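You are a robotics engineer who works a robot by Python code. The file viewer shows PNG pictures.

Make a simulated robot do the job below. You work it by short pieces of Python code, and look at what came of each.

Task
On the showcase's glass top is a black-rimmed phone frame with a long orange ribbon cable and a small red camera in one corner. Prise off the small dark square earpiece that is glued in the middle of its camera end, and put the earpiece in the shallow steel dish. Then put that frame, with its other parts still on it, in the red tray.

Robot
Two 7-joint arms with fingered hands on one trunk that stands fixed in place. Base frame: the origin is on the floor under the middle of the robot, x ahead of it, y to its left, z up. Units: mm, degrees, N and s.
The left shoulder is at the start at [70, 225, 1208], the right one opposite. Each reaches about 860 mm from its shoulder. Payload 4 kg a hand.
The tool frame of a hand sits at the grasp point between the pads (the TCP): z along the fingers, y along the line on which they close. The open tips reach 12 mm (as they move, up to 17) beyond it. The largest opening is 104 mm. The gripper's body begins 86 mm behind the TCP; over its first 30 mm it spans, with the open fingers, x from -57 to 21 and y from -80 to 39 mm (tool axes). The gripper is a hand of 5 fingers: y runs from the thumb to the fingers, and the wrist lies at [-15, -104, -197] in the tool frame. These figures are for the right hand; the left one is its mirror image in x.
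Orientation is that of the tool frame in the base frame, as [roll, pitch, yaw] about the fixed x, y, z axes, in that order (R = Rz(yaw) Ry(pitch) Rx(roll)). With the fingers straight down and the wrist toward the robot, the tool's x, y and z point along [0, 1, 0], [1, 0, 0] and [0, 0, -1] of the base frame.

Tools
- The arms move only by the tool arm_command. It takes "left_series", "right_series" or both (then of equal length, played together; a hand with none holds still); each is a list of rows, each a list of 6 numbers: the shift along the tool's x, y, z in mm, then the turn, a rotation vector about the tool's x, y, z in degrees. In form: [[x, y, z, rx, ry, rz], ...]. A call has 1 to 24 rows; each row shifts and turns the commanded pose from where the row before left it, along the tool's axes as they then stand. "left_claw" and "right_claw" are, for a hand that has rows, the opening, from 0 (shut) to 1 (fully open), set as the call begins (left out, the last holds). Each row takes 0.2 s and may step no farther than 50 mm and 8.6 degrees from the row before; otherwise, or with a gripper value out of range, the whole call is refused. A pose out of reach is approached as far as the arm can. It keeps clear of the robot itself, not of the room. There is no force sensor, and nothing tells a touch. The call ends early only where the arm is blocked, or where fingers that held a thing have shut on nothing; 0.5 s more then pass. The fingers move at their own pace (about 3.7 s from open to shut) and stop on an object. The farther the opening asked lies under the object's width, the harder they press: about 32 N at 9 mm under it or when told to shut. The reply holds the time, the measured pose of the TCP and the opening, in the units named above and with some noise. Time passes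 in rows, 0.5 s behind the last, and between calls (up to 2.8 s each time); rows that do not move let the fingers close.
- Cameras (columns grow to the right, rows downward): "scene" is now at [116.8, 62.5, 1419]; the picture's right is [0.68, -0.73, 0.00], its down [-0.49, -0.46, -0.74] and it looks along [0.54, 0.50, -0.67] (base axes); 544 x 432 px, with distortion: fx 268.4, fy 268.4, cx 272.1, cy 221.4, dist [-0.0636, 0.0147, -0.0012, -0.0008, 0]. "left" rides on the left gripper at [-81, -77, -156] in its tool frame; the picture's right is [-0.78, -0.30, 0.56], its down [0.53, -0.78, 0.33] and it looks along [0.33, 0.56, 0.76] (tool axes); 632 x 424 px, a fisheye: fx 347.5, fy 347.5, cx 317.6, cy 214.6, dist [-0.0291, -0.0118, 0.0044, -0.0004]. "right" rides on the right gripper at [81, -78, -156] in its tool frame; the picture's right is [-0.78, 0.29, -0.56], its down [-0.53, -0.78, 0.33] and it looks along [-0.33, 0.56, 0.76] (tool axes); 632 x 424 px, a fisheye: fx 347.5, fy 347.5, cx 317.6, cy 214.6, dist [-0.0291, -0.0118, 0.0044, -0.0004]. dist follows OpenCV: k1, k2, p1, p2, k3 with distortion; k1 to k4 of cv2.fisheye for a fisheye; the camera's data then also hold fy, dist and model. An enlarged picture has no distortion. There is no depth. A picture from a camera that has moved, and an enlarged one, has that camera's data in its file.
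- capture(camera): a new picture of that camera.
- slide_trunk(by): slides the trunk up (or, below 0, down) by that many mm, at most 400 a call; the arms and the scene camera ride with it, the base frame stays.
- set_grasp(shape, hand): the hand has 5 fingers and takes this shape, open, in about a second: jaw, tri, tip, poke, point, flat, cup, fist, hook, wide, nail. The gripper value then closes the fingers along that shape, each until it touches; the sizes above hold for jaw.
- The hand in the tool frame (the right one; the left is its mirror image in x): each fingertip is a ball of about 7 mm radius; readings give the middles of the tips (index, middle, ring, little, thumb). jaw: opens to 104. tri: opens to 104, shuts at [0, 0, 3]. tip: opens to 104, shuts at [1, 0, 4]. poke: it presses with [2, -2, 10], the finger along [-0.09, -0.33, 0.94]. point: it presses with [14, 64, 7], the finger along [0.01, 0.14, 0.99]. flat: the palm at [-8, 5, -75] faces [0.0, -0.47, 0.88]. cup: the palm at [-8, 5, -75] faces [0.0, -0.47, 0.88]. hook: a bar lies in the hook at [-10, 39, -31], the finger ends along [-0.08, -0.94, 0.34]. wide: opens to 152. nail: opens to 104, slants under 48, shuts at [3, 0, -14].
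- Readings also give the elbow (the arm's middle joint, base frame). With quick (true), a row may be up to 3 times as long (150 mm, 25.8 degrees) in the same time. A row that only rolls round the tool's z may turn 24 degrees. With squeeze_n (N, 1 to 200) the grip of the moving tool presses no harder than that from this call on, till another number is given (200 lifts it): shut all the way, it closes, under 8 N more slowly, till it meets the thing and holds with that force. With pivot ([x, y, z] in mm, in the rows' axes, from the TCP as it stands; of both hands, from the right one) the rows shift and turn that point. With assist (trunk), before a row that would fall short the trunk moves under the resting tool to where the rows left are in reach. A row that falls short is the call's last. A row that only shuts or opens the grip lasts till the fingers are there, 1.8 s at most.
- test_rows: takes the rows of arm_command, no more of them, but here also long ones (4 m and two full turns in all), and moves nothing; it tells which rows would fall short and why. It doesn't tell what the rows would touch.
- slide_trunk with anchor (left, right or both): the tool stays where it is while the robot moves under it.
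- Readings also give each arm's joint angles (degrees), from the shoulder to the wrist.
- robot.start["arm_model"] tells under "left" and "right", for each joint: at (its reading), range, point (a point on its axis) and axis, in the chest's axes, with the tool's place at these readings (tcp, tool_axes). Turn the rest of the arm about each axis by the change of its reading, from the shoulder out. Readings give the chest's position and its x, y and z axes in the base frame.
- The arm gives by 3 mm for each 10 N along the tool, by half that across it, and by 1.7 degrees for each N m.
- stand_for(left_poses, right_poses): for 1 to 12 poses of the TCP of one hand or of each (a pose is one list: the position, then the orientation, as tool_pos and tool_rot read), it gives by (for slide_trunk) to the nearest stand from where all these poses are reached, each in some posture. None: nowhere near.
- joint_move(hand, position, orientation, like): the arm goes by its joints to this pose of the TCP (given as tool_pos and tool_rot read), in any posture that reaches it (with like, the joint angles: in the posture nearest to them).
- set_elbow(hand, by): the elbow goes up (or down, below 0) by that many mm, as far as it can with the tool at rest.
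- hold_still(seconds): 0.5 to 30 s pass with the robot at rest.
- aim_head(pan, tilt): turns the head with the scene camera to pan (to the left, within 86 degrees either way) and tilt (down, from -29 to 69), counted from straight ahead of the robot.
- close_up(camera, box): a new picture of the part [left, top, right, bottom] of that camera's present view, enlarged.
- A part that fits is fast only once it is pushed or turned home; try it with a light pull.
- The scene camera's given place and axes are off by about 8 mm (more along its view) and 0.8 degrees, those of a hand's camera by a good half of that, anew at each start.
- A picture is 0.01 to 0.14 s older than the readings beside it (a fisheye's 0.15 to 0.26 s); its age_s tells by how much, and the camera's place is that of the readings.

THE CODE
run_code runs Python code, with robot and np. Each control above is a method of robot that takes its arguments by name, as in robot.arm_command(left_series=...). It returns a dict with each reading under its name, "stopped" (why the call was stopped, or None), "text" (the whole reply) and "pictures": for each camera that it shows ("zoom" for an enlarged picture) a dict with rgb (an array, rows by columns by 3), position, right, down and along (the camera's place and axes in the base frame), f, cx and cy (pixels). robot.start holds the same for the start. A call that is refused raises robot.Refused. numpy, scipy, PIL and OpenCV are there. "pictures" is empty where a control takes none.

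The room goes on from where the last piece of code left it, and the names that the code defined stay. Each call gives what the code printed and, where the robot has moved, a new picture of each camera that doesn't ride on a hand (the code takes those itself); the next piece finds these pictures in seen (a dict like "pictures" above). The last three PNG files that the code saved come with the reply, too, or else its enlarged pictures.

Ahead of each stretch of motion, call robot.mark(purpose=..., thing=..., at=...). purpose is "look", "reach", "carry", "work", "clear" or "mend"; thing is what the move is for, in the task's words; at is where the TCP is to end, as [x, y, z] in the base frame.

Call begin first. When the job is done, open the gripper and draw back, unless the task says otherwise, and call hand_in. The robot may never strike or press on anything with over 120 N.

Request:
begin()

```text
The code runs in /workdir/runs/start0.
time_s: 0.0
left_tool_pos: [308.5, 360.6, 1307.7]
left_tool_rot: [-180.0, 0.0, 90.0]
left_gripper_width: 103.7
left_shape: jaw
left_fingertips: [[-5.5, 57.7, 3.2], [11.5, 59.5, 3.6], [27.3, 60.6, -0.2], [42.7, 57.1, -18.9], [-0.4, -59.0, 2.0]]
left_joint angles: [39.5, 115.0, 13.0, 119.0, 119.2, -90.6, 31.4]
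left_elbow: [-6.6, 521.5, 1329.7]
right_tool_pos: [508.6, 67.4, 1258.7]
right_tool_rot: [-179.9, 0.0, 90.1]
right_gripper_width: 103.9
right_shape: jaw
right_fingertips: [[5.9, 57.9, 3.3], [-10.8, 58.8, 3.9], [-28.2, 59.3, -0.6], [-42.6, 57.2, -18.8], [0.1, -59.0, 1.6]]
right_joint angles: [120.6, 6.7, -82.3, 84.8, -97.0, 96.3, -102.7]
right_elbow: [355.5, -243.0, 1377.7]
trunk travel left (down, up): [-703.0, 237.0]
chest position: [0.4, 1.2, 1208.4]
chest axes: [[1.0, 0.0004, -0.0001], [-0.0004, 1.0, -0.0002], [0.0001, 0.0002, 1.0]]
head pan, tilt: [43.0, 42.4]
at 0 s; pictures: scene
```

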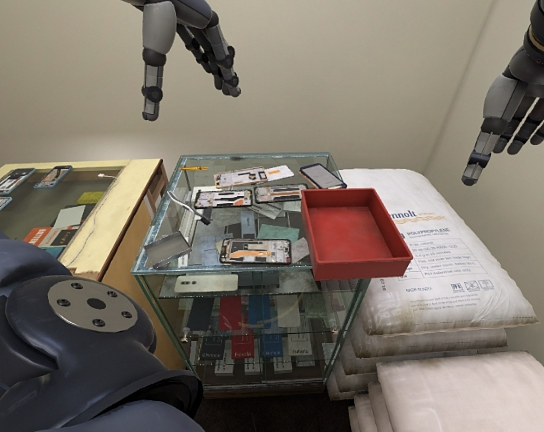

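```python
from PIL import Image
import json
print({k:v for k,v in robot.start.items() if k not in('pictures','text')})
def save(p,name):
    Image.fromarray(p['rgb']).save(name)
def info(p):
    return {k:(np.round(v,4).tolist() if isinstance(v,(list,np.ndarray)) else v) for k,v in p.items() if k!='rgb'}
s0=robot.start['pictures']['scene']; print(info(s0))
z1=robot.close_up(camera='scene',box=[125,135,425,295])['pictures']['zoom']; save(z1,'a.png'); print(info(z1),z1['rgb'].shape)
z2=robot.close_up(camera='scene',box=[210,220,302,285])['pictures']['zoom']; save(z2,'b.png'); print(info(z2))
z3=robot.close_up(camera='scene',box=[190,155,310,235])['pictures']['zoom']; save(z3,'c.png')
```

```text
{'stopped': None, 'time_s': 0.0, 'left_tool_pos': [308.5, 360.6, 1307.7], 'left_tool_rot': [-180.0, 0.0, 90.0], 'left_gripper_width': 103.7, 'left_shape': 'jaw', 'left_fingertips': [[-5.5, 57.7, 3.2], [11.5, 59.5, 3.6], [27.3, 60.6, -0.2], [42.7, 57.1, -18.9], [-0.4, -59.0, 2.0]], 'left_joint angles': [39.5, 115.0, 13.0, 119.0, 119.2, -90.6, 31.4], 'left_elbow': [-6.6, 521.5, 1329.7], 'right_tool_pos': [508.6, 67.4, 1258.7], 'right_tool_rot': [-179.9, 0.0, 90.1], 'right_gripper_width': 103.9, 'right_shape': 'jaw', 'right_fingertips': [[5.9, 57.9, 3.3], [-10.8, 58.8, 3.9], [-28.2, 59.3, -0.6], [-42.6, 57.2, -18.8], [0.1, -59.0, 1.6]], 'right_joint angles': [120.6, 6.7, -82.3, 84.8, -97.0, 96.3, -102.7], 'right_elbow': [355.5, -243.0, 1377.7], 'trunk travel left (down, up)': [-703.0, 237.0], 'chest position': [0.4, 1.2, 1208.4], 'chest axes': [[1.0, 0.0004, -0.0001], [-0.0004, 1.0, -0.0002], [0.0001, 0.0002, 1.0]], 'head pan, tilt': [43.0, 42.4], 'arm_model': {'left': {'at': [39.49, 114.99, 13.01, 118.96, 119.19, -90.64, 31.43], 'range': [[-66.0, 170.0], [-23.0, 147.0], [-147.0, 147.0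], [2.0, 144.0], [-164.0, 164.0], [-115.0, 115.0], [-172.0, 172.0]], 'point': [[69.8, 154.8, 0.1], [69.8, 224.8, 0.1], [43.2, 314.5, 32.4], [-6.4, 521.9, 123.3], [61.8, 485.1, 188.3], [204.0, 375.0, 298.4], [237.1, 375.1, 254.4]], 'axis': [[0.0, -1.0, -0.0002], [0.7717, -0.0001, 0.636], [0.2687, -0.9063, -0.3262], [0.7353, 0.4118, -0.5383], [-0.6745, 0.5222, -0.522], [-0.4163, -0.8528, -0.3152], [-0.6021, -0.0012, 0.7984]], 'slides': [False, False, False, False, False, False, False], 'tcp': [308.5, 360.3, 101.1], 'tool_axes': [[0.0, 1.0, 0.0015], [1.0, 0.0, 0.0004], [0.0004, 0.0015, -1.0]]}, 'right': {'at': [120.59, 6.7, -82.31, 84.8, -96.95, 96.28, -102.73], 'range': [[-66.0, 170.0], [-23.0, 147.0], [-147.0, 147.0], [2.0, 144.0], [-164.0, 164.0], [-115.0, 115.0], [-172.0, 172.0]], 'point': [[69.8, -155.2, 0.0], [69.8, -225.2, 0.0], [154.5, -236.8, 50.1], [352.6, -244.1, 170.3], [380.3, -152.0, 201.8], [403.3, 52.4, 248.1], [436.3, 52.4, 204.1]], 'axis': [[0.0, -1.0, -0.0002], [0.509, 0.0002, -0.8607], [0.8549, -0.1168, 0.5055], [-0.5179, -0.133, 0.845], [0.1088, 0.9696, 0.2193], [-0.7796, 0.2201, -0.5864], [0.6012, 0.0005, -0.7991]], 'slides': [False, False, False, False, False, False, False], 'tcp': [507.5, 67.5, 50.7], 'tool_axes': [[-0.0005, 1.0, 0.0002], [1.0, 0.0005, -0.0008], [-0.0008, 0.0002, -1.0]]}}}
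{'position': [116.8, 62.5, 1419.0], 'right': [0.682, -0.7313, 0.0], 'down': [-0.493, -0.4598, -0.7386], 'along': [0.5402, 0.5038, -0.6741], 'f': 268.4, 'cx': 272.1, 'cy': 221.4, 'fy': 268.4, 'dist': [-0.0636, 0.0147, -0.0012, -0.0008, 0.0], 'model': 'radial', 'age_s': 0.043}
{'position': [116.8, 62.5, 1419.0], 'right': [0.682, -0.7313, 0.0], 'down': [-0.493, -0.4598, -0.7386], 'along': [0.5402, 0.5038, -0.6741], 'f': 475.0, 'cx': 266.0, 'cy': 228.9, 'age_s': 0.043} (435, 544, 3)
{'position': [116.8, 62.5, 1419.0], 'right': [0.682, -0.7313, 0.0], 'down': [-0.493, -0.4598, -0.7386], 'along': [0.5402, 0.5038, -0.6741], 'f': 1578.0, 'cx': 367.2, 'cy': 33.3, 'age_s': 0.043}
at 0 s; pictures: a.png, b.png, c.png
```

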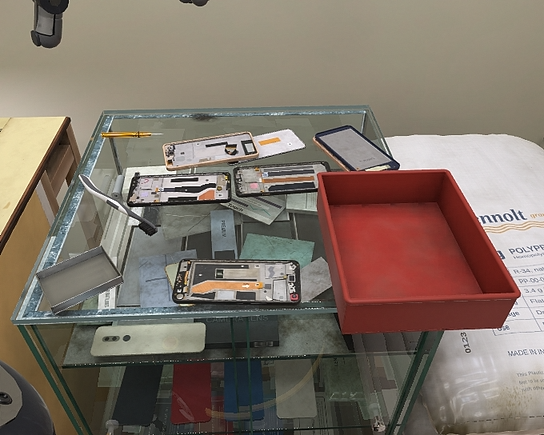

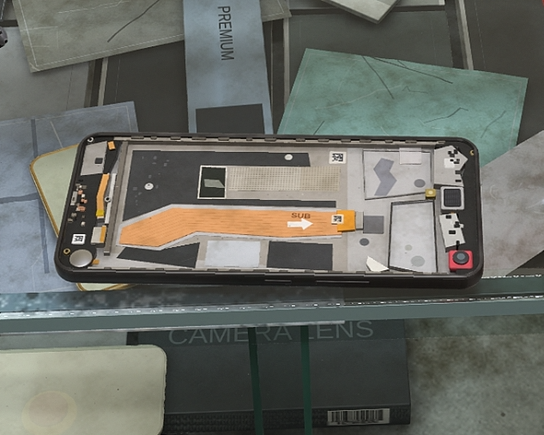

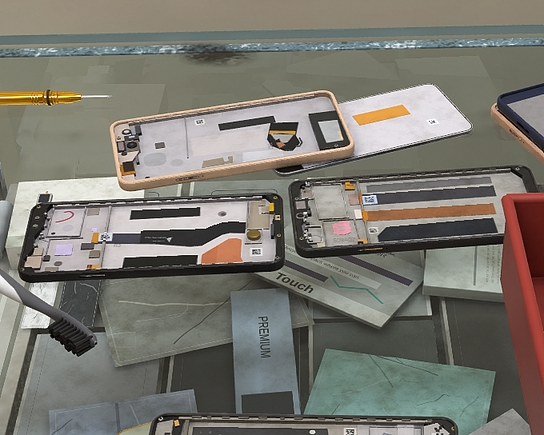

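```python
z4=robot.close_up(camera='scene',box=[268,235,304,268])['pictures']['zoom']; save(z4,'a.png'); print(info(z4))
L0=robot.capture(camera='left')['pictures']['left']; save(L0,'b.png'); print(info(L0))
R0=robot.capture(camera='right')['pictures']['right']; save(R0,'c.png'); print(info(R0))
```

```text
{'position': [116.8, 62.5, 1419.0], 'right': [0.682, -0.7313, 0.0], 'down': [-0.493, -0.4598, -0.7386], 'along': [0.5402, 0.5038, -0.6741], 'f': 3517.4, 'cx': 89.3, 'cy': -178.1, 'age_s': 0.043}
{'position': [230.9, 278.5, 1462.7], 'right': [-0.2964, -0.7756, -0.5574], 'down': [-0.7773, 0.535, -0.3311], 'along': [0.555, 0.3351, -0.7614], 'f': 347.5, 'cx': 317.6, 'cy': 214.6, 'fy': 347.5, 'dist': [-0.0291, -0.0118, 0.0044, -0.0004], 'model': 'fisheye', 'age_s': 0.198}
{'position': [431.3, 148.7, 1413.8], 'right': [0.2984, -0.7753, 0.5567], 'down': [-0.7767, -0.5363, -0.3304], 'along': [0.5547, -0.3337, -0.7622], 'f': 347.5, 'cx': 317.6, 'cy': 214.6, 'fy': 347.5, 'dist': [-0.0291, -0.0118, 0.0044, -0.0004], 'model': 'fisheye', 'age_s': 0.211}
at 0 s; pictures: a.png, b.png, c.png
```

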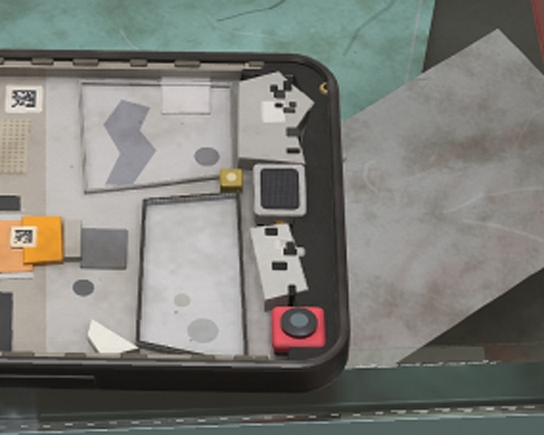

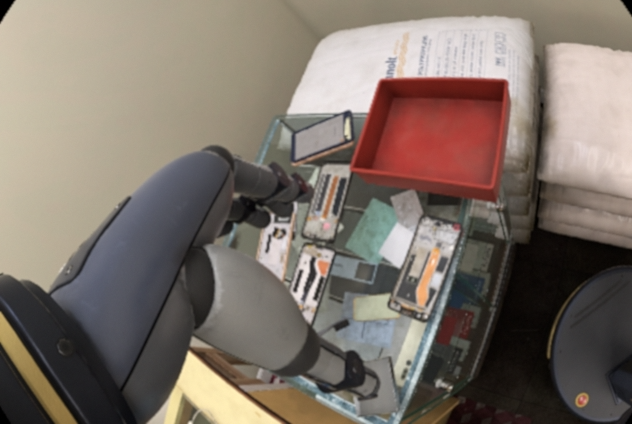

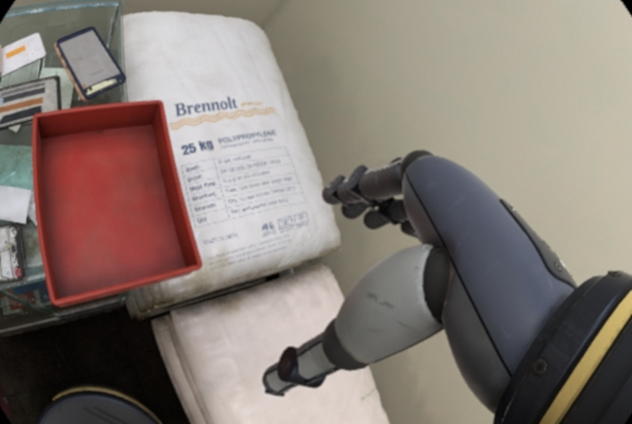

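```python
l1=robot.close_up(camera='left',box=[365,205,485,325])['pictures']['zoom']; save(l1,'a.png'); print(info(l1),l1['rgb'].shape)
l2=robot.close_up(camera='left',box=[340,65,525,215])['pictures']['zoom']; save(l2,'b.png'); print(info(l2))
r1=robot.close_up(camera='right',box=[0,85,220,320])['pictures']['zoom']; save(r1,'c.png'); print(info(r1))
```

```text
{'position': [230.9, 278.5, 1462.7], 'right': [-0.2964, -0.7756, -0.5574], 'down': [-0.7773, 0.535, -0.3311], 'along': [0.555, 0.3351, -0.7614], 'f': 1526.0, 'cx': -209.5, 'cy': 61.8, 'age_s': 0.198} (632, 632, 3)
{'position': [230.9, 278.5, 1462.7], 'right': [-0.2964, -0.7756, -0.5574], 'down': [-0.7773, 0.535, -0.3311], 'along': [0.555, 0.3351, -0.7614], 'f': 913.8, 'cx': -59.0, 'cy': 564.5, 'age_s': 0.198}
{'position': [431.3, 148.7, 1413.8], 'right': [0.2984, -0.7753, 0.5567], 'down': [-0.7767, -0.5363, -0.3304], 'along': [0.5547, -0.3337, -0.7622], 'f': 508.5, 'cx': 779.0, 'cy': 350.3, 'age_s': 0.211}
at 0 s; pictures: a.png, b.png, c.png
```

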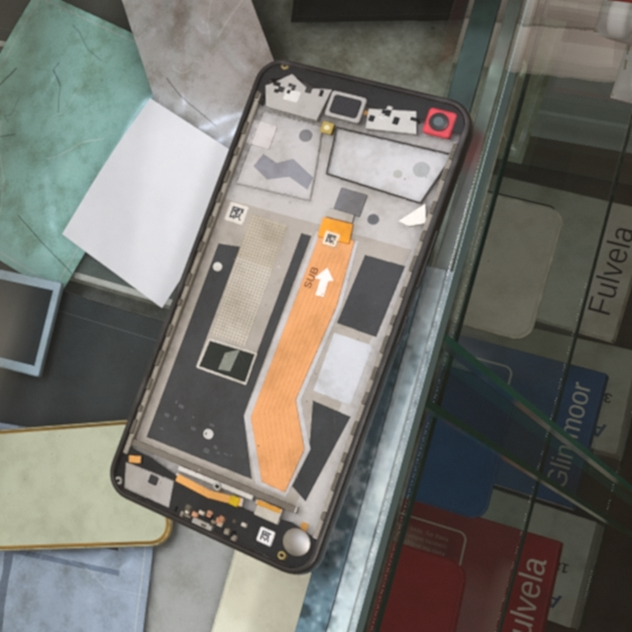

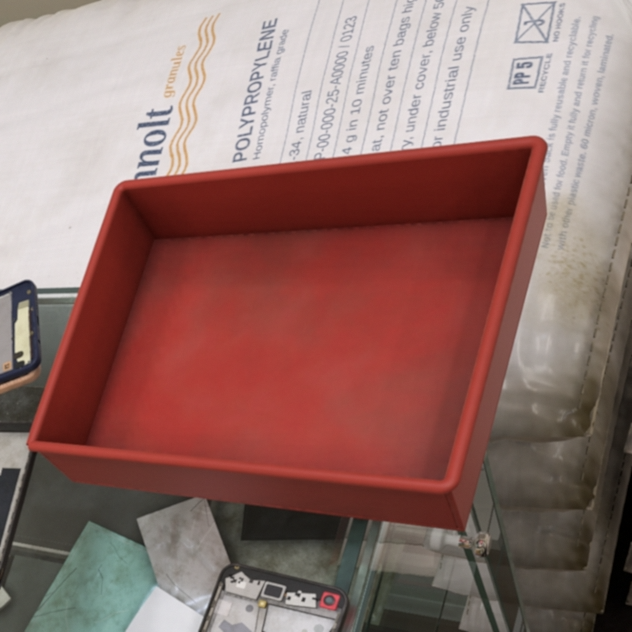

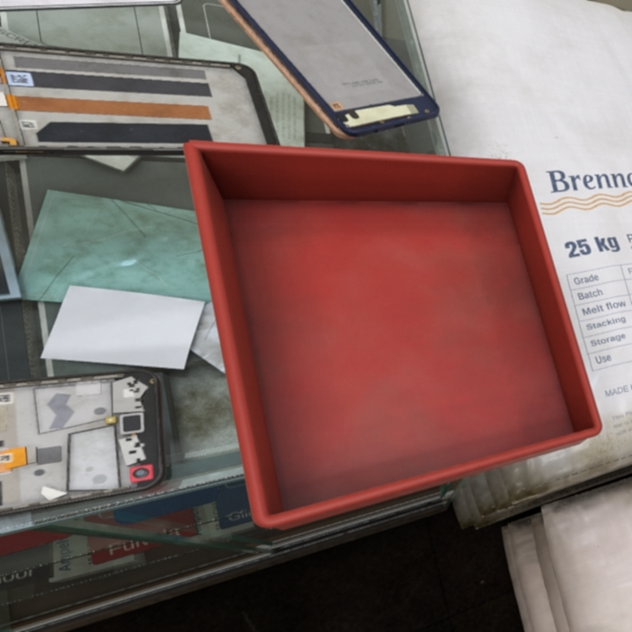

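```python
z5=robot.close_up(camera='scene',box=[130,215,210,280])['pictures']['zoom']; save(z5,'d.png'); print(info(z5))
z6=robot.close_up(camera='scene',box=[290,175,425,290])['pictures']['zoom']; save(z6,'e.png'); print(info(z6))
z7=robot.close_up(camera='scene',box=[150,150,240,230])['pictures']['zoom']; save(z7,'f.png'); print(info(z7))
```

```text
{'position': [116.8, 62.5, 1419.0], 'right': [0.682, -0.7313, 0.0], 'down': [-0.493, -0.4598, -0.7386], 'along': [0.5402, 0.5038, -0.6741], 'f': 1763.4, 'cx': 952.3, 'cy': 41.9, 'age_s': 0.043}
{'position': [116.8, 62.5, 1419.0], 'right': [0.682, -0.7313, 0.0], 'down': [-0.493, -0.4598, -0.7386], 'along': [0.5402, 0.5038, -0.6741], 'f': 991.1, 'cx': -50.8, 'cy': 174.6, 'age_s': 0.043}
{'position': [116.8, 62.5, 1419.0], 'right': [0.682, -0.7313, 0.0], 'down': [-0.493, -0.4598, -0.7386], 'along': [0.5402, 0.5038, -0.6741], 'f': 1438.1, 'cx': 690.2, 'cy': 388.1, 'age_s': 0.043}
at 0 s; pictures: d.png, e.png, f.png
```

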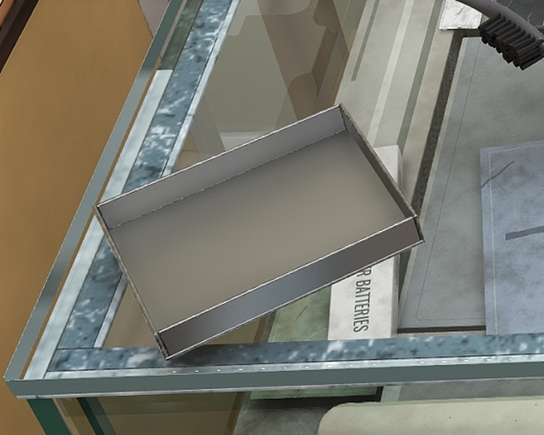

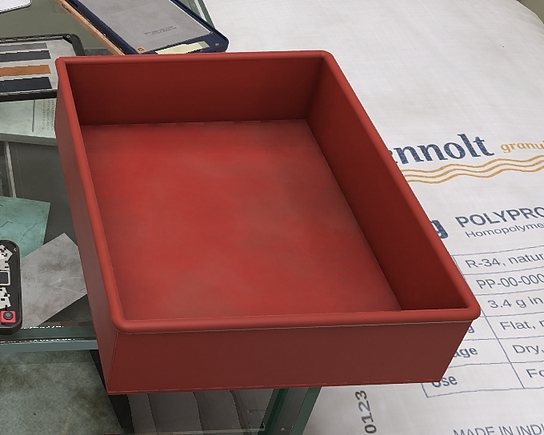

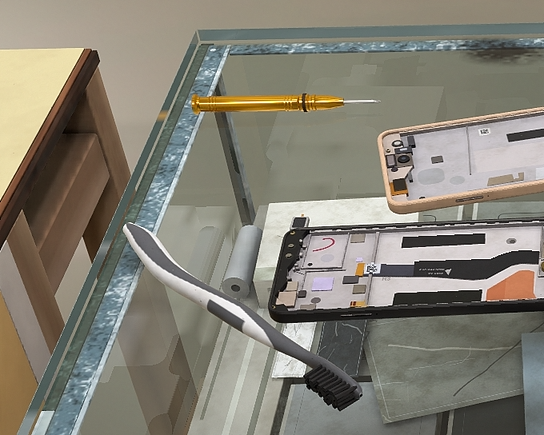

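```python
import cv2
from scipy.spatial.transform import Rotation as Rot
def ray(p,u,v):
    if 'dist' in p and p.get('dist') is not None:
        K=np.array([[p['f'],0,p['cx']],[0,p.get('fy',p['f']),p['cy']],[0,0,1.]])
        pt=np.array([[[u,v]]],float)
        if p['model']=='fisheye': x,y=cv2.fisheye.undistortPoints(pt,K,np.array(p['dist'],float)).ravel()
        else: x,y=cv2.undistortPoints(pt,K,np.array(p['dist'],float)).ravel()
    else:
        x=(u-p['cx'])/p['f']; y=(v-p['cy'])/p['f']
    d=x*np.array(p['right'])+y*np.array(p['down'])+np.array(p['along'])
    return np.array(p['position'],float),d/np.linalg.norm(d)
def proj(p,P):
    P=np.atleast_2d(np.array(P,float))-np.array(p['position'])
    M=np.array([p['right'],p['down'],p['along']]); c=P@M.T
    if 'dist' in p and p.get('dist') is not None:
        K=np.array([[p['f'],0,p['cx']],[0,p.get('fy',p['f']),p['cy']],[0,0,1.]])
        if p['model']=='fisheye': o=cv2.fisheye.projectPoints(c.reshape(-1,1,3),np.zeros(3),np.zeros(3),K,np.array(p['dist'],float))[0]
        else: o=cv2.projectPoints(c.reshape(-1,1,3),np.zeros(3),np.zeros(3),K,np.array(p['dist'],float))[0]
        return o.reshape(-1,2)
    return np.c_[p['cx']+p['f']*c[:,0]/c[:,2],p['cy']+p['f']*c[:,1]/c[:,2]]
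def tri(obs):
    A=np.zeros((3,3));b=np.zeros(3);rs=[]
    for p,u,v in obs:
        o,d=ray(p,u,v);M=np.eye(3)-np.outer(d,d);A+=M;b+=M@o;rs.append((o,M))
    X=np.linalg.solve(A,b)
    return X,[round(float(np.linalg.norm(M@(X-o))),1) for o,M in rs]
def onz(p,u,v,z):
    o,d=ray(p,u,v);return o+d*(z-o[2])/d[2]
np.set_printoptions(precision=2,suppress=True)
print('ear',tri([(z4,280,188),(l1,346,105),(r1,132,423)]))
print('ear LR',tri([(l1,346,105),(r1,132,423)]))
print('cam',tri([(z4,299,321),(l1,440,122),(r1,141,473)]),tri([(l1,440,122),(r1,141,473)]))
print('tray FL',tri([(z6,119,324),(l2,451,486),(r1,265,521)]))
print('tray FR',tri([(z6,476,312),(l2,540,143),(r1,596,430)]))
print('tray BR',tri([(z6,327,54),(l2,122,186),(r1,520,165)]))
print('tray BL',tri([(z6,60,61),(l2,32,444),(r1,190,146)]))
print('btn',tri([(z2,81,257),(l1,296,542)]))
```

```text
ear (array([448.88, 319.24, 954.51]), [6.0, 6.5, 3.9])
ear LR (array([448.37, 315.06, 969.18]), [2.8, 2.8])
cam (array([427.38, 296.88, 954.91]), [5.6, 6.2, 3.9]) (array([427.5 , 293.55, 968.36]), [3.0, 3.0])
tray FL (array([ 426.67,  221.87, 1009.16]), [5.5, 6.1, 3.8])
tray FR (array([ 559.52,   89.61, 1012.16]), [3.8, 5.4, 4.2])
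tray BR (array([ 726.99,  258.14, 1011.74]), [6.5, 5.8, 2.5])
tray BL (array([ 594.4 ,  392.98, 1008.98]), [7.0, 6.4, 3.4])
btn (array([328.04, 399.76, 956.27]), [5.7, 5.7])
at 0 s; pictures: none, as the robot has not moved
```

```python
def zoom_at(cam,full,P,half,name=None):
    u,v=proj(full,P)[0]
    z=robot.close_up(camera=cam,box=[int(round(u-half)),int(round(v-half)),int(round(u+half)),int(round(v+half))])['pictures']['zoom']
    if name: save(z,name)
    return z
eL=onz(l1,346,105,958); eR=onz(r1,132,423,958)
print(proj(L0,eL),proj(R0,eR))
l3=zoom_at('left',L0,eL,24,'a.png')
r3=robot.close_up(camera='right',box=[0,228,50,278])['pictures']['zoom']; save(r3,'b.png')
print(info(l3),info(r3))
```

```text
[[438.44 223.99]] [[ 13.44 248.74]]
{'position': [230.9, 278.5, 1462.7], 'right': [-0.2964, -0.7756, -0.5574], 'down': [-0.7773, 0.535, -0.3311], 'along': [0.555, 0.3351, -0.7614], 'f': 2357.6, 'cx': -545.8, 'cy': 247.4, 'age_s': 0.198} {'position': [431.3, 148.7, 1413.8], 'right': [0.2984, -0.7753, 0.5567], 'down': [-0.7767, -0.5363, -0.3304], 'along': [0.5547, -0.3337, -0.7622], 'f': 1537.6, 'cx': 2175.4, 'cy': 59.9, 'age_s': 0.211}
at 0 s; pictures: a.png, b.png
```

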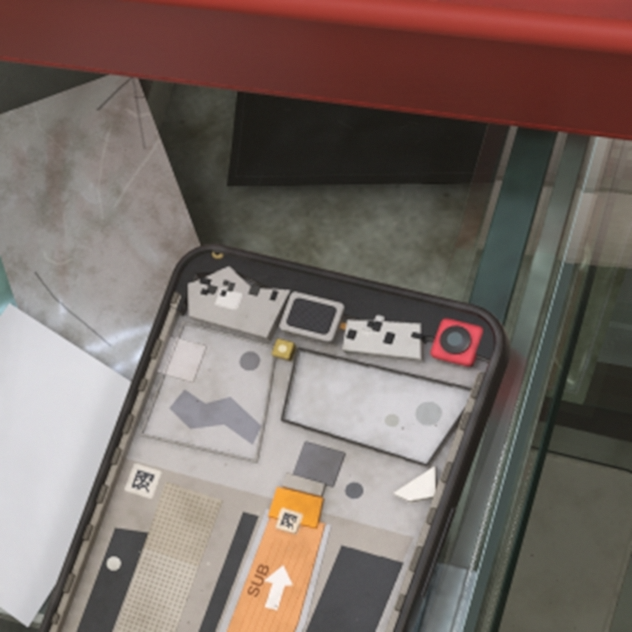

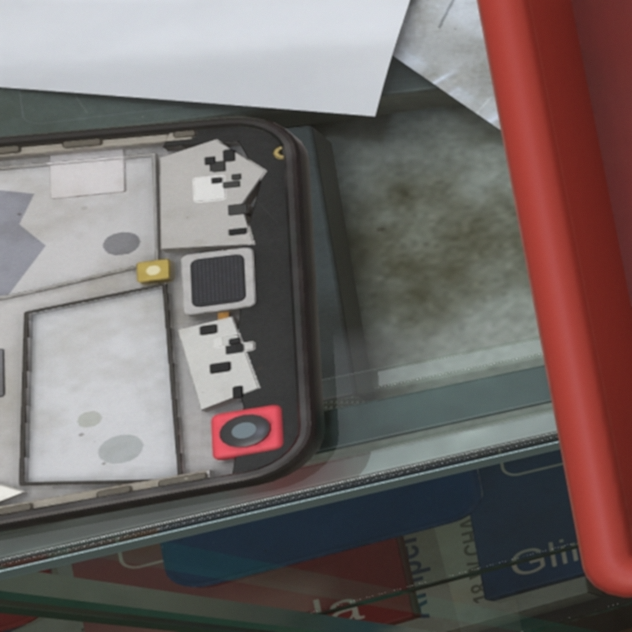

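```python
def Rm(rpy): return Rot.from_euler('xyz',rpy,degrees=True).as_matrix()
def tips_w(st,h): return np.array(st[h+'_tool_pos'])+np.array(st[h+'_fingertips'])@Rm(st[h+'_tool_rot']).T
st=robot.start
def draw(p,pts,name,r=None,col=(0,255,0),scale=1):
    im=p['rgb'].copy()
    if scale!=1: im=cv2.resize(im,None,fx=scale,fy=scale,interpolation=cv2.INTER_CUBIC)
    for P in np.atleast_2d(pts):
        u,v=(proj(p,P)[0]+.5)*scale-.5
        cv2.drawMarker(im,(int(round(u)),int(round(v))),col,cv2.MARKER_CROSS,8,1)
        if r:
            d=P-np.array(p['position']);d/=np.linalg.norm(d);a=np.cross(d,[0.1,0.2,1]);a/=np.linalg.norm(a);b=np.cross(d,a)
            t=np.linspace(0,2*np.pi,40);c=(proj(p,P+r*(np.outer(np.cos(t),a)+np.outer(np.sin(t),b)))+.5)*scale-.5
            cv2.polylines(im,[np.round(c).astype(np.int32)],True,col,1)
    if name: Image.fromarray(im).save(name)
    return im
sL=robot.close_up(camera='scene',box=[130,40,255,135])['pictures']['zoom']
sR=robot.close_up(camera='scene',box=[450,110,544,195])['pictures']['zoom']
a=draw(sL,tips_w(st,'left'),None,7); b=draw(sR,tips_w(st,'right'),None,7)
Image.fromarray(np.hstack([a,b])).save('a.png')
lT=robot.close_up(camera='left',box=[215,150,325,240])['pictures']['zoom']; lT2=robot.close_up(camera='left',box=[310,335,400,415])['pictures']['zoom']
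Image.fromarray(np.hstack([draw(lT,tips_w(st,'left'),None,7),draw(lT2,tips_w(st,'left'),None,7)])).save('b.png')
rT=robot.close_up(camera='right',box=[310,150,420,240])['pictures']['zoom']; rT2=robot.close_up(camera='right',box=[245,335,335,415])['pictures']['zoom']
Image.fromarray(np.hstack([draw(rT,tips_w(st,'right'),None,7),draw(rT2,tips_w(st,'right'),None,7)])).save('c.png')
```

```text
at 0 s; pictures: a.png, b.png, c.png
```

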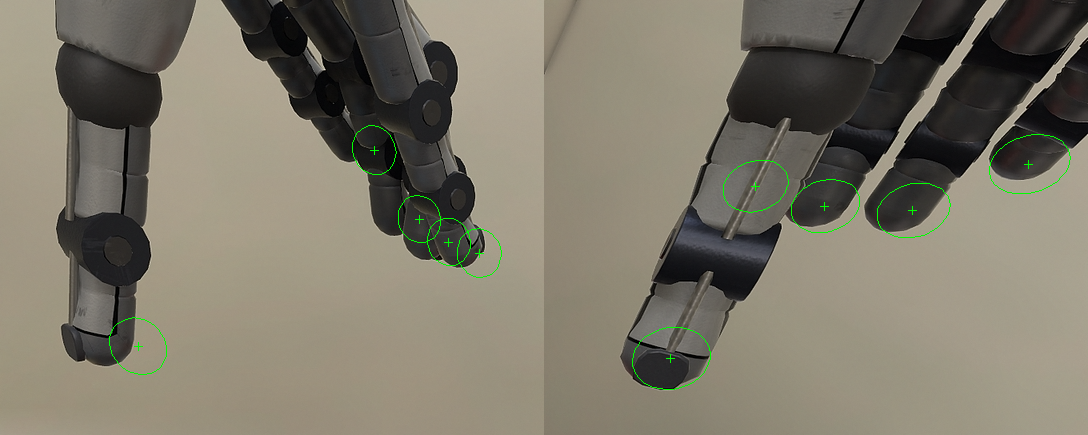

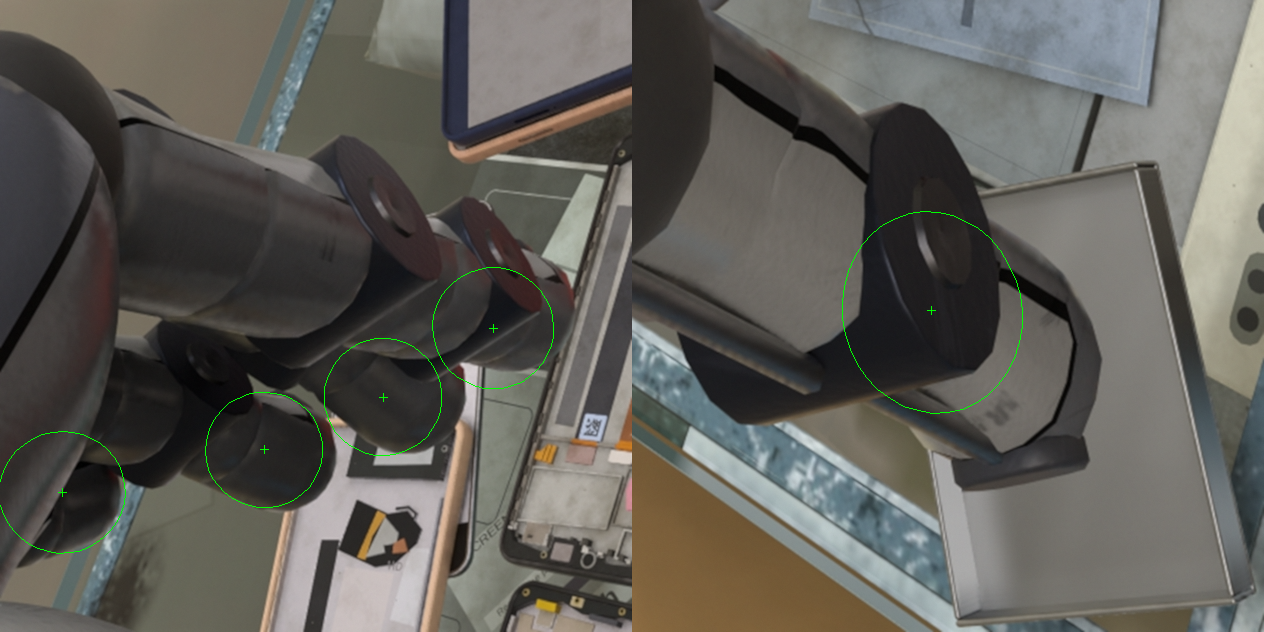

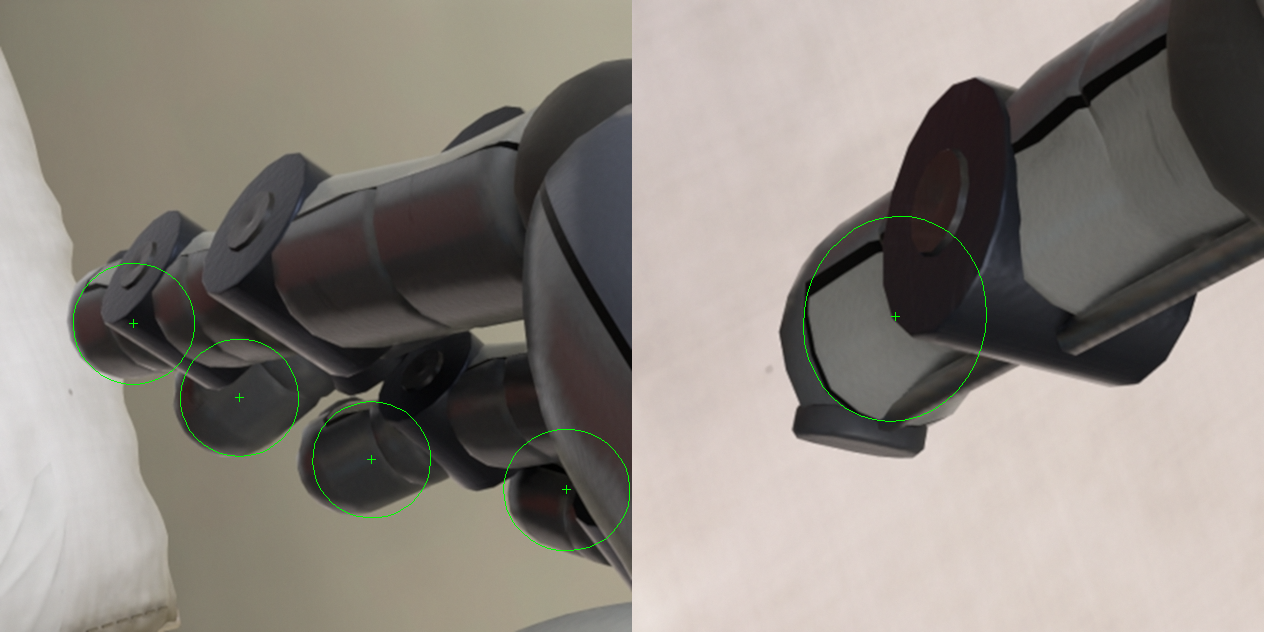

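```python
from scipy.optimize import least_squares
OFF={c:np.zeros(6) for c in('scene','left','right')}
def corr(p,cam,off=None):
    o=OFF[cam] if off is None else off
    M=np.array([p['right'],p['down'],p['along']]).T
    U,_,Vt=np.linalg.svd(M);M=U@Vt
    q=dict(p);q['position']=np.array(p['position'])+M@o[:3]
    M2=M@Rot.from_rotvec(o[3:],degrees=True).as_matrix()
    q['right'],q['down'],q['along']=M2.T
    return q
OBS=[] # (name,cam,pic,u,v,sigma px)
def add(name,*obs,s=1.5):
    for cam,p,u,v in obs: OBS.append((name,cam,p,u,v,s))
S,Lc,Rc='scene','left','right'
add('ear',(S,z4,280,188),(Lc,l3,312,315),(Rc,r3,218,279))
add('cam',(S,z4,299,321),(Lc,l3,457,340),(Rc,r3,244,430))
add('brass',(S,z4,231,177),(Lc,l3,283,348),(Rc,r3,152,270))
add('screw',(S,z4,325,88),(Lc,l3,217,254),(Rc,r3,281,153))
add('dot1',(S,z4,207,157),(Lc,l3,249,361),(Rc,r3,121,243))
add('dot2',(S,z4,203,330),(Lc,l3,428,413),(Rc,r3,121,448))
add('dot3',(S,z4,83,288),(Lc,l3,354,490))
add('btn',(S,z2,81,257),(Lc,l1,296,542))
add('wdot',(S,z2,149,186),(Lc,l1,208,434))
add('wdot2',(S,z2,289,157),(Lc,l1,217,267))
add('tFL',(S,z6,119,324),(Lc,l2,451,486),(Rc,r1,265,521),s=3)
add('tFR',(S,z6,476,312),(Lc,l2,540,143),(Rc,r1,596,430),s=3)
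add('tBR',(S,z6,327,54),(Lc,l2,122,186),(Rc,r1,520,165),s=3)
add('tBL',(S,z6,60,61),(Lc,l2,32,444),(Rc,r1,190,146),s=3)
add('tfloorBR',(S,z6,306,119),(Lc,l2,155,239),(Rc,r1,511,201),s=2)
add('dishA',(S,z5,416,217),(Lc,lT2,1138,166),s=3)
add('dishB',(S,z5,158,333),(Lc,lT2,1231,603),s=3)
add('dishC',(S,z5,96,206),(Lc,lT2,958,624),s=3)
tl,tr=tips_w(st,'left'),tips_w(st,'right')
KN=[(S,sL,105,337,tl[4],1.0),(S,sL,461,246,tl[0],1.2),(S,sL,424,238,tl[1],1.2),(S,sL,389,215,tl[2],1.2),
    (S,sR,661-544,355,tr[4],1.2),(S,sR,820-544,202,tr[1],1.2),(S,sR,897-544,205,tr[2],1.2),(S,sR,1022-544,154,tr[3],1.2),
    (Lc,lT,514,312,tl[0],1.0),(Lc,lT,408,394,tl[1],1.0),(Lc,lT,280,454,tl[2],1.0),(Lc,lT2,1012-632,366,tl[4],1.0),
    (Rc,rT,127,320,tr[0],1.0),(Rc,rT,231,400,tr[1],1.0),(Rc,rT,355,458,tr[2],1.0),(Rc,rT2,870-632,334,tr[4],1.0)]
def BA(verbose=True):
    names=sorted({o[0] for o in OBS}); names=[n for n in names if sum(o[0]==n for o in OBS)>1]
    X0=[tri([(corr(o[2],o[1]),o[3],o[4]) for o in OBS if o[0]==n])[0] for n in names]
    cams=['scene','left','right']; sig={'scene':np.array([5,5,8,.6,.6,.6]),'left':np.array([3,3,4.5,.35,.35,.35])};sig['right']=sig['left']
    groups={}
    for o in OBS:
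        if o[0] in names: groups.setdefault(id(o[2]),[]).append(o)
    def res(x):
        off={c:x[6*i:6*i+6] for i,c in enumerate(cams)};X=x[18:].reshape(-1,3);r=[off[c]/sig[c] for c in cams]
        for g in groups.values():
            q=corr(g[0][2],g[0][1],off[g[0][1]])
            r.append(((proj(q,X[[names.index(o[0]) for o in g]])-[[o[3],o[4]] for o in g])/np.array([o[5] for o in g])[:,None]).ravel())
        for c,p,u,v,P,s in KN:
            o,d=ray(corr(p,c,off[c]),u,v);w=P-o;r.append((w-d*(w@d))/s)
        return np.concatenate(r)
    x0=np.r_[np.concatenate([OFF[c] for c in cams]),np.ravel(X0)]
    so=least_squares(res,x0,loss='soft_l1',f_scale=2)
    C=np.linalg.inv(so.jac.T@so.jac);sd=np.sqrt(np.diag(C))
    for i,c in enumerate(cams): OFF[c]=so.x[6*i:6*i+6]; print(c,OFF[c],sd[6*i:6*i+6])
    PT={n:so.x[18+3*i:21+3*i] for i,n in enumerate(names)}
    print('rms',np.sqrt(np.mean(so.fun**2)))
    if verbose:
        for i,n in enumerate(names): print(n,PT[n],sd[18+3*i:21+3*i])
    return PT
PT=BA()
```

```text
scene [7.99 4.15 8.31 0.84 0.01 0.  ] [2.11 2.12 1.3  0.33 0.24 0.15]
left [-3.51  1.4  -1.4   0.09  0.1   0.46] [1.13 1.14 1.89 0.23 0.24 0.21]
right [ 0.95 -0.4   1.66 -0.18  0.12 -0.39] [1.02 1.13 1.59 0.26 0.23 0.22]
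rms 1.9421659518744139
brass [447.21 325.76 957.41] [1.97 1.65 4.18]
btn [333.31 401.25 956.1 ] [1.68 2.25 4.3 ]
cam [428.51 294.55 959.87] [1.81 1.42 3.96]
dishA [ 243.54  327.92 1118.67] [1.33 1.22 2.11]
dishB [ 192.81  348.65 1105.99] [1.44 1.41 2.29]
dishC [ 201.11  381.99 1115.82] [1.46 1.51 2.26]
dot1 [449.57 333.5  955.05] [2.01 1.72 4.26]
dot2 [419.2  307.58 955.21] [1.79 1.52 4.06]
dot3 [412.68 329.02 954.53] [1.8  1.67 4.11]
ear [449.79 316.76 959.18] [1.97 1.58 4.12]
screw [474.11 326.9  958.55] [2.16 1.68 4.27]
tBL [ 593.94  389.27 1013.33] [4.1  3.21 5.55]
tBR [ 723.22  255.38 1017.45] [6.93 2.16 6.71]
tFL [ 427.73  219.85 1012.16] [1.96 1.39 3.92]
tFR [ 556.58   88.87 1018.19] [3.59 1.44 4.65]
tfloorBR [726.02 255.92 957.38] [6.4  2.01 6.97]
wdot [376.66 412.06 953.  ] [1.86 2.42 4.61]
wdot2 [425.44 382.51 953.42] [2.11 2.19 4.69]
at 0 s; pictures: none, as the robot has not moved
```

```python
OBS=[(n,c,p,(u-632 if p is lT2 else u),v,s) for n,c,p,u,v,s in OBS]
PT=BA()
def ortho(p,c,ux,z,wu,wv,res):
    ux=np.array(ux,float);vx=np.array([-ux[1],ux[0]])
    a=np.arange(wu[0],wu[1],res);b=np.arange(wv[1],wv[0],-res)
    A,B=np.meshgrid(a,b);P=np.c_[c[0]+A.ravel()*ux[0]+B.ravel()*vx[0],c[1]+A.ravel()*ux[1]+B.ravel()*vx[1],np.full(A.size,z)]
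    m=proj(p,P).astype(np.float32).reshape(A.shape+(2,))
    return cv2.remap(p['rgb'],m[...,0],m[...,1],cv2.INTER_CUBIC)
def grid(im,wu,wv,res,step):
    im=im.copy()
    for a in np.arange(np.ceil(wu[0]/step)*step,wu[1],step):
        x=int(round((a-wu[0])/res));cv2.line(im,(x,0),(x,8),(0,255,0),1);cv2.putText(im,'%g'%a,(x-8,20),0,.35,(0,255,0),1)
        for b in np.arange(np.ceil(wv[0]/step)*step,wv[1],step):
            y=int(round((wv[1]-b)/res));cv2.circle(im,(x,y),1,(0,255,0),-1)
    for b in np.arange(np.ceil(wv[0]/step)*step,wv[1],step):
        y=int(round((wv[1]-b)/res));cv2.putText(im,'%g'%b,(2,y+4),0,.35,(0,255,0),1)
    return im
ang=-46.5;U=np.array([np.cos(np.radians(ang)),np.sin(np.radians(ang))])
wu,wv=(-170,40),(-55,50)
Image.fromarray(np.vstack([grid(ortho(corr(p,c),PT['ear'],U,957,wu,wv,.2),wu,wv,.2,10) for p,c in((z2,S),(l1,Lc))])).save('a.png')
wu,wv=(-330,260),(-100,380)
Image.fromarray(grid(ortho(corr(z1,S),PT['ear'],U,953,wu,wv,.6),wu,wv,.6,50)).save('b.png')
```

```text
scene [3.11 2.96 7.76 0.69 0.48 0.22] [1.89 2.03 1.24 0.32 0.22 0.14]
left [-4.19 -0.29  7.75 -0.23  0.21  0.33] [1.04 1.06 1.29 0.23 0.22 0.2 ]
right [ 0.59  0.02  2.84 -0.01  0.25 -0.02] [1.01 1.09 1.55 0.25 0.23 0.2 ]
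rms 0.4499632583883704
brass [450.89 328.75 951.32] [1.93 1.61 4.19]
btn [335.69 403.39 952.81] [1.53 2.16 4.2 ]
cam [431.99 297.41 953.63] [1.76 1.38 3.98]
dishA [303.1  478.66 960.56] [1.7  3.14 4.95]
dishB [216.64 498.01 960.09] [1.74 3.28 4.69]
dishC [230.76 564.72 960.63] [1.87 4.34 5.3 ]
dot1 [453.28 336.55 948.96] [1.97 1.68 4.27]
dot2 [422.59 310.53 949.08] [1.74 1.48 4.07]
dot3 [415.85 331.98 948.89] [1.74 1.62 4.12]
ear [453.5  319.71 953.  ] [1.93 1.54 4.14]
screw [478.11 329.9  952.26] [2.11 1.64 4.28]
tBL [ 599.36  392.93 1006.87] [4.07 3.12 5.47]
tBR [ 734.93  258.38 1006.11] [7.02 2.14 6.75]
tFL [ 431.28  222.39 1006.18] [1.85 1.29 3.88]
tFR [ 565.22   89.3  1006.82] [3.48 1.49 4.66]
tfloorBR [737.52 259.   944.96] [6.53 2.02 7.12]
wdot [378.85 414.04 949.91] [1.77 2.33 4.53]
wdot2 [428.03 384.93 949.22] [2.06 2.13 4.65]
at 0 s; pictures: a.png, b.png
```

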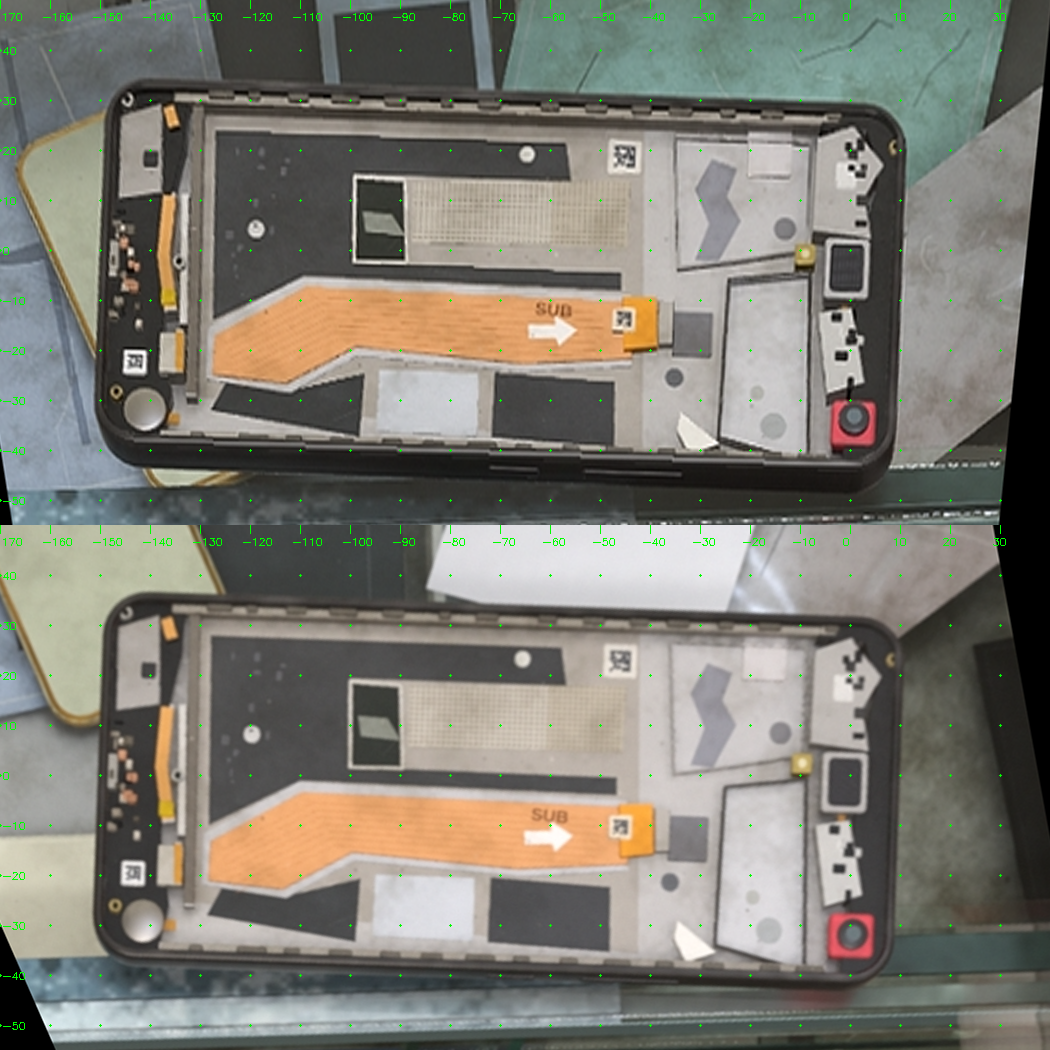

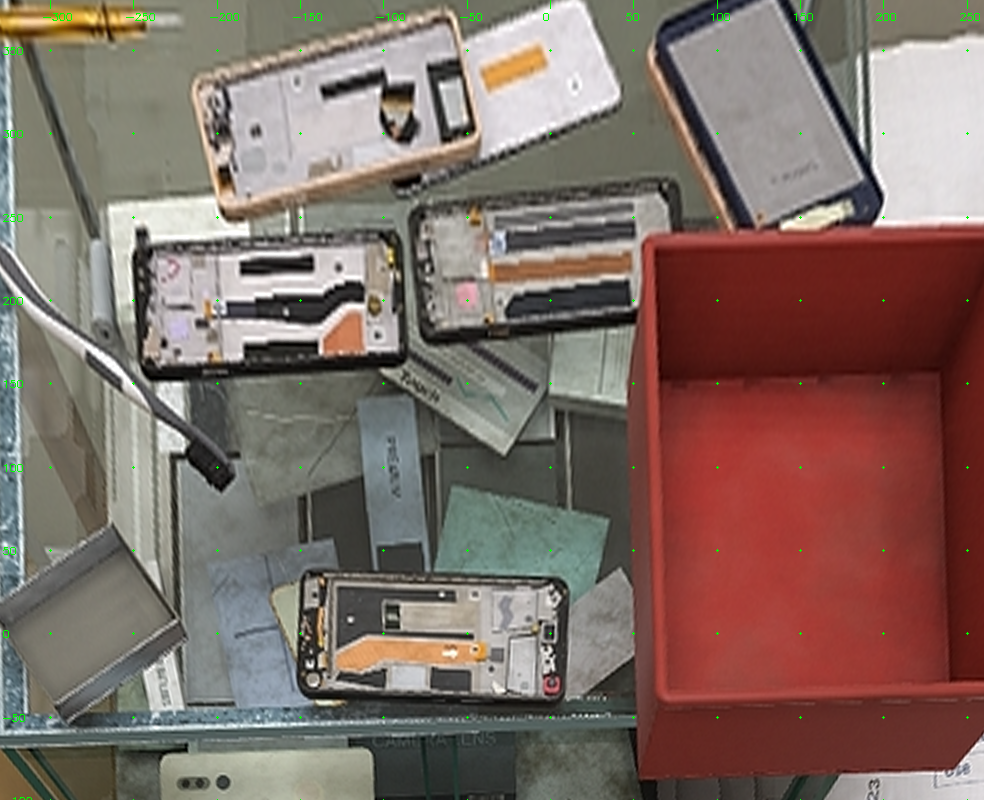

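```python
ang=-48.5
U=np.array([np.cos(np.radians(ang)),np.sin(np.radians(ang)),0]);V=np.array([-U[1],U[0],0]);Z=np.array([0,0,1.])
E=PT['ear'].copy()
def Rdown(head,tilt=0,side=0):
    # tool y heading (deg); tilt>0 leans the hand back (fingers point forward); side: turn about tool y
    y=np.array([np.cos(np.radians(head)),np.sin(np.radians(head)),0]);z=-Z;x=np.cross(y,z)
    return np.c_[x,y,z]@Rot.from_euler('y',side,degrees=True).as_matrix()@Rot.from_euler('x',-tilt,degrees=True).as_matrix()
def rpy(R): return Rot.from_matrix(R).as_euler('xyz',degrees=True)
CMD={h:(np.array(st[h+'_tool_pos']),Rm(st[h+'_tool_rot'])) for h in('left','right')}
def rows_from(start,poses):
    p,R=start;out=[]
    for q,Q in poses:
        out.append([float(x) for x in np.r_[R.T@(q-p),Rot.from_matrix(R.T@Q).as_rotvec(degrees=True)]]);p,R=q,Q
    return out
def test(**kw):
    r=robot.test_rows(**{h+'_series':rows_from(CMD[h],v) for h,v in kw.items()});print(r['text']);return r
RL=Rdown(ang)
dish=(PT['dishA']+PT['dishC'])/2;print(dish)
test(left=[(E+60*Z,RL),(E-10*Z,RL),(E+50*Z,RL),(dish+40*Z,RL),(dish-15*Z,RL)])
RR=Rdown(55,25);print(RR[:,2])
tipP=np.array([14,64,7.]);H=E-50*U-22*V-4*Z
FC=E-70*U
TC=(PT['tFL']+PT['tBR'])/2
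test(right=[(H+60*Z-RR@tipP,RR),(H-RR@tipP,RR),(FC+60*Z,Rdown(ang+90)),(FC+3*Z,Rdown(ang+90)),(FC+100*Z,Rdown(ang+90)),(TC+40*Z,Rdown(45)),(TC-48*Z,Rdown(45))])
```

```text
[266.93 521.69 960.6 ]
every row is in reach
left fingertips at the last pose, as now bent (base frame): [[301.0, 475.0, 944.0], [315.0, 485.0, 943.0], [328.0, 496.0, 947.0], [337.0, 508.0, 966.0], [228.0, 566.0, 945.0]]
[ 0.24  0.35 -0.91]
right hand would fall short: row 2, 3, 4, 5, 6 (row 2: joint 5 at its end (1 is at the shoulder); short by 29.0 mm and 0.0 degrees; another posture of the arm reaches the last pose; with assist the robot looks for a place from which the rows are in reach)
right fingertips at the last pose, as now bent (base frame): [[619.0, 286.0, 955.0], [632.0, 274.0, 954.0], [644.0, 262.0, 958.0], [653.0, 250.0, 977.0], [541.0, 199.0, 956.0]]
at 0 s; pictures: scene
```

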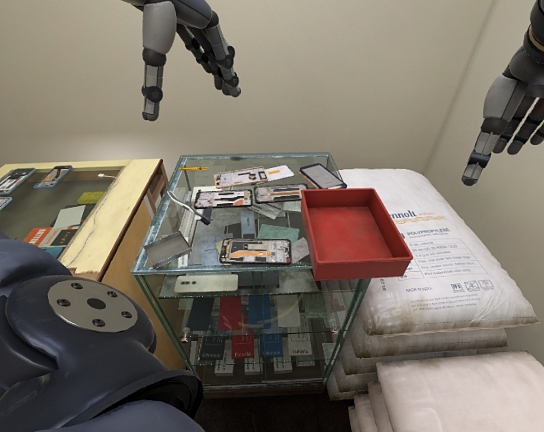

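```python
AM=st['arm_model']
def fk(h,q,chest=None):
    m=AM[h];chest=np.array(st['chest position']) if chest is None else chest
    R=np.eye(3);t=np.zeros(3);pts=[]
    for i in range(7):
        p=np.array(m['point'][i]);a=np.array(m['axis'][i]);a/=np.linalg.norm(a)
        pts.append(R@p+t+chest)
        Ri=Rot.from_rotvec(a*np.radians(q[i]-m['at'][i])).as_matrix()
        t=t+R@(p-Ri@p);R=R@Ri
    return R@np.array(m['tcp'])+t+chest,R@np.array(m['tool_axes']).T,np.array(pts)
def ik(h,p,R,q0,chest=None,w=0.02,lim=True):
    rg=np.array(AM[h]['range'])
    def f(q):
        a,b,_=fk(h,q,chest);return np.r_[a-p,3*Rot.from_matrix(R.T@b).as_rotvec(degrees=True),w*(q-q0)]
    so=least_squares(f,np.clip(q0,rg[:,0]+1,rg[:,1]-1),bounds=(rg[:,0],rg[:,1]))
    return so.x,np.linalg.norm(so.fun[:6])
def interp(a,b,n):
    rv=Rot.from_matrix(a[1].T@b[1]).as_rotvec()
    return [(a[0]+(b[0]-a[0])*s,a[1]@Rot.from_rotvec(rv*s).as_matrix()) for s in np.arange(1,n+1)/n]
def follow(h,poses,q=None,start=None,chest=None):
    q=np.array(st[h+'_joint angles']) if q is None else q;a=CMD[h] if start is None else start
    for b in poses:
        for p,R in interp(a,b,6): q,e=ik(h,p,R,q,chest)
        print('  ',np.round(q),round(e,1),'elbow',np.round(fk(h,q,chest)[2][3]));a=b
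    return q
follow('left',[(E+60*Z,RL),(E-10*Z,RL),(dish-15*Z,RL)])
for hd,ti in((55,25),(41.5,25),(41.5,10),(60,10),(75,25)):
    print(hd,ti);RR=Rdown(hd,ti)
    follow('right',[(H+60*Z-RR@tipP,RR),(H-RR@tipP,RR),(FC+3*Z,Rdown(ang+90)),(TC-48*Z,Rdown(45))])
```

```text
[ 38.  81. -33. 116.  97. -63. -19.] 0.0 elbow [ 122.  550. 1169.]
   [ 30.  80. -37. 115.  93. -53. -23.] 0.0 elbow [ 119.  549. 1156.]
   [ 50. 120. -83. 107. 147. -49. -92.] 0.0 elbow [ -41.  522. 1305.]
55 25
   [  90.   -9. -105.  104. -160.   56.  -91.] 0.0 elbow [ 393. -152. 1204.]
   [  97.  -17. -120.   99. -164.   51.  -71.] 6.4 elbow [ 380. -111. 1236.]
   [  76.  -23.  -90.   73. -137.   61. -119.] 37.6 elbow [ 357.  -77. 1135.]
   [  81.  -15.  -85.   53. -117.   56. -153.] 0.0 elbow [ 381. -122. 1159.]
41.5 25
   [  97.  -20. -109.  102. -155.   71.  -75.] 0.0 elbow [ 374.  -96. 1238.]
   [  90.  -22. -116.   99. -162.   70.  -71.] 0.0 elbow [ 371.  -86. 1200.]
   [  76.  -23.  -90.   73. -137.   61. -119.] 37.6 elbow [ 357.  -77. 1135.]
   [  81.  -15.  -85.   53. -117.   56. -153.] 0.0 elbow [ 381. -122. 1159.]
41.5 10
   [ 100.  -19. -101.   96. -131.   67.  -92.] 0.0 elbow [ 372.  -97. 1255.]
   [  94.  -21. -108.   94. -138.   64.  -87.] 0.0 elbow [ 372.  -89. 1221.]
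   [  76.  -23.  -90.   73. -137.   61. -119.] 37.6 elbow [ 357.  -77. 1135.]
   [  81.  -15.  -85.   53. -117.   56. -153.] 0.0 elbow [ 381. -122. 1159.]
60 10
   [  94.  -10.  -98.   96. -128.   52. -117.] 0.0 elbow [ 391. -147. 1230.]
   [  88.  -11. -103.   94. -137.   49. -114.] 0.0 elbow [ 390. -143. 1191.]
   [  76.  -23.  -90.   73. -137.   61. -119.] 37.6 elbow [ 357.  -77. 1135.]
   [  81.  -15.  -85.   53. -117.   56. -153.] 0.0 elbow [ 381. -122. 1159.]
75 25
   [  86.   -1. -101.   97. -144.   29. -123.] 0.0 elbow [ 399. -200. 1180.]
   [  77.   -1. -103.   94. -153.   27. -124.] 0.0 elbow [ 390. -199. 1129.]
   [  76.  -23.  -90.   73. -137.   61. -119.] 37.6 elbow [ 357.  -77. 1135.]
   [  81.  -15.  -85.   53. -117.   56. -153.] 0.0 elbow [ 381. -122. 1159.]
at 0 s; pictures: none, as the robot has not moved
```

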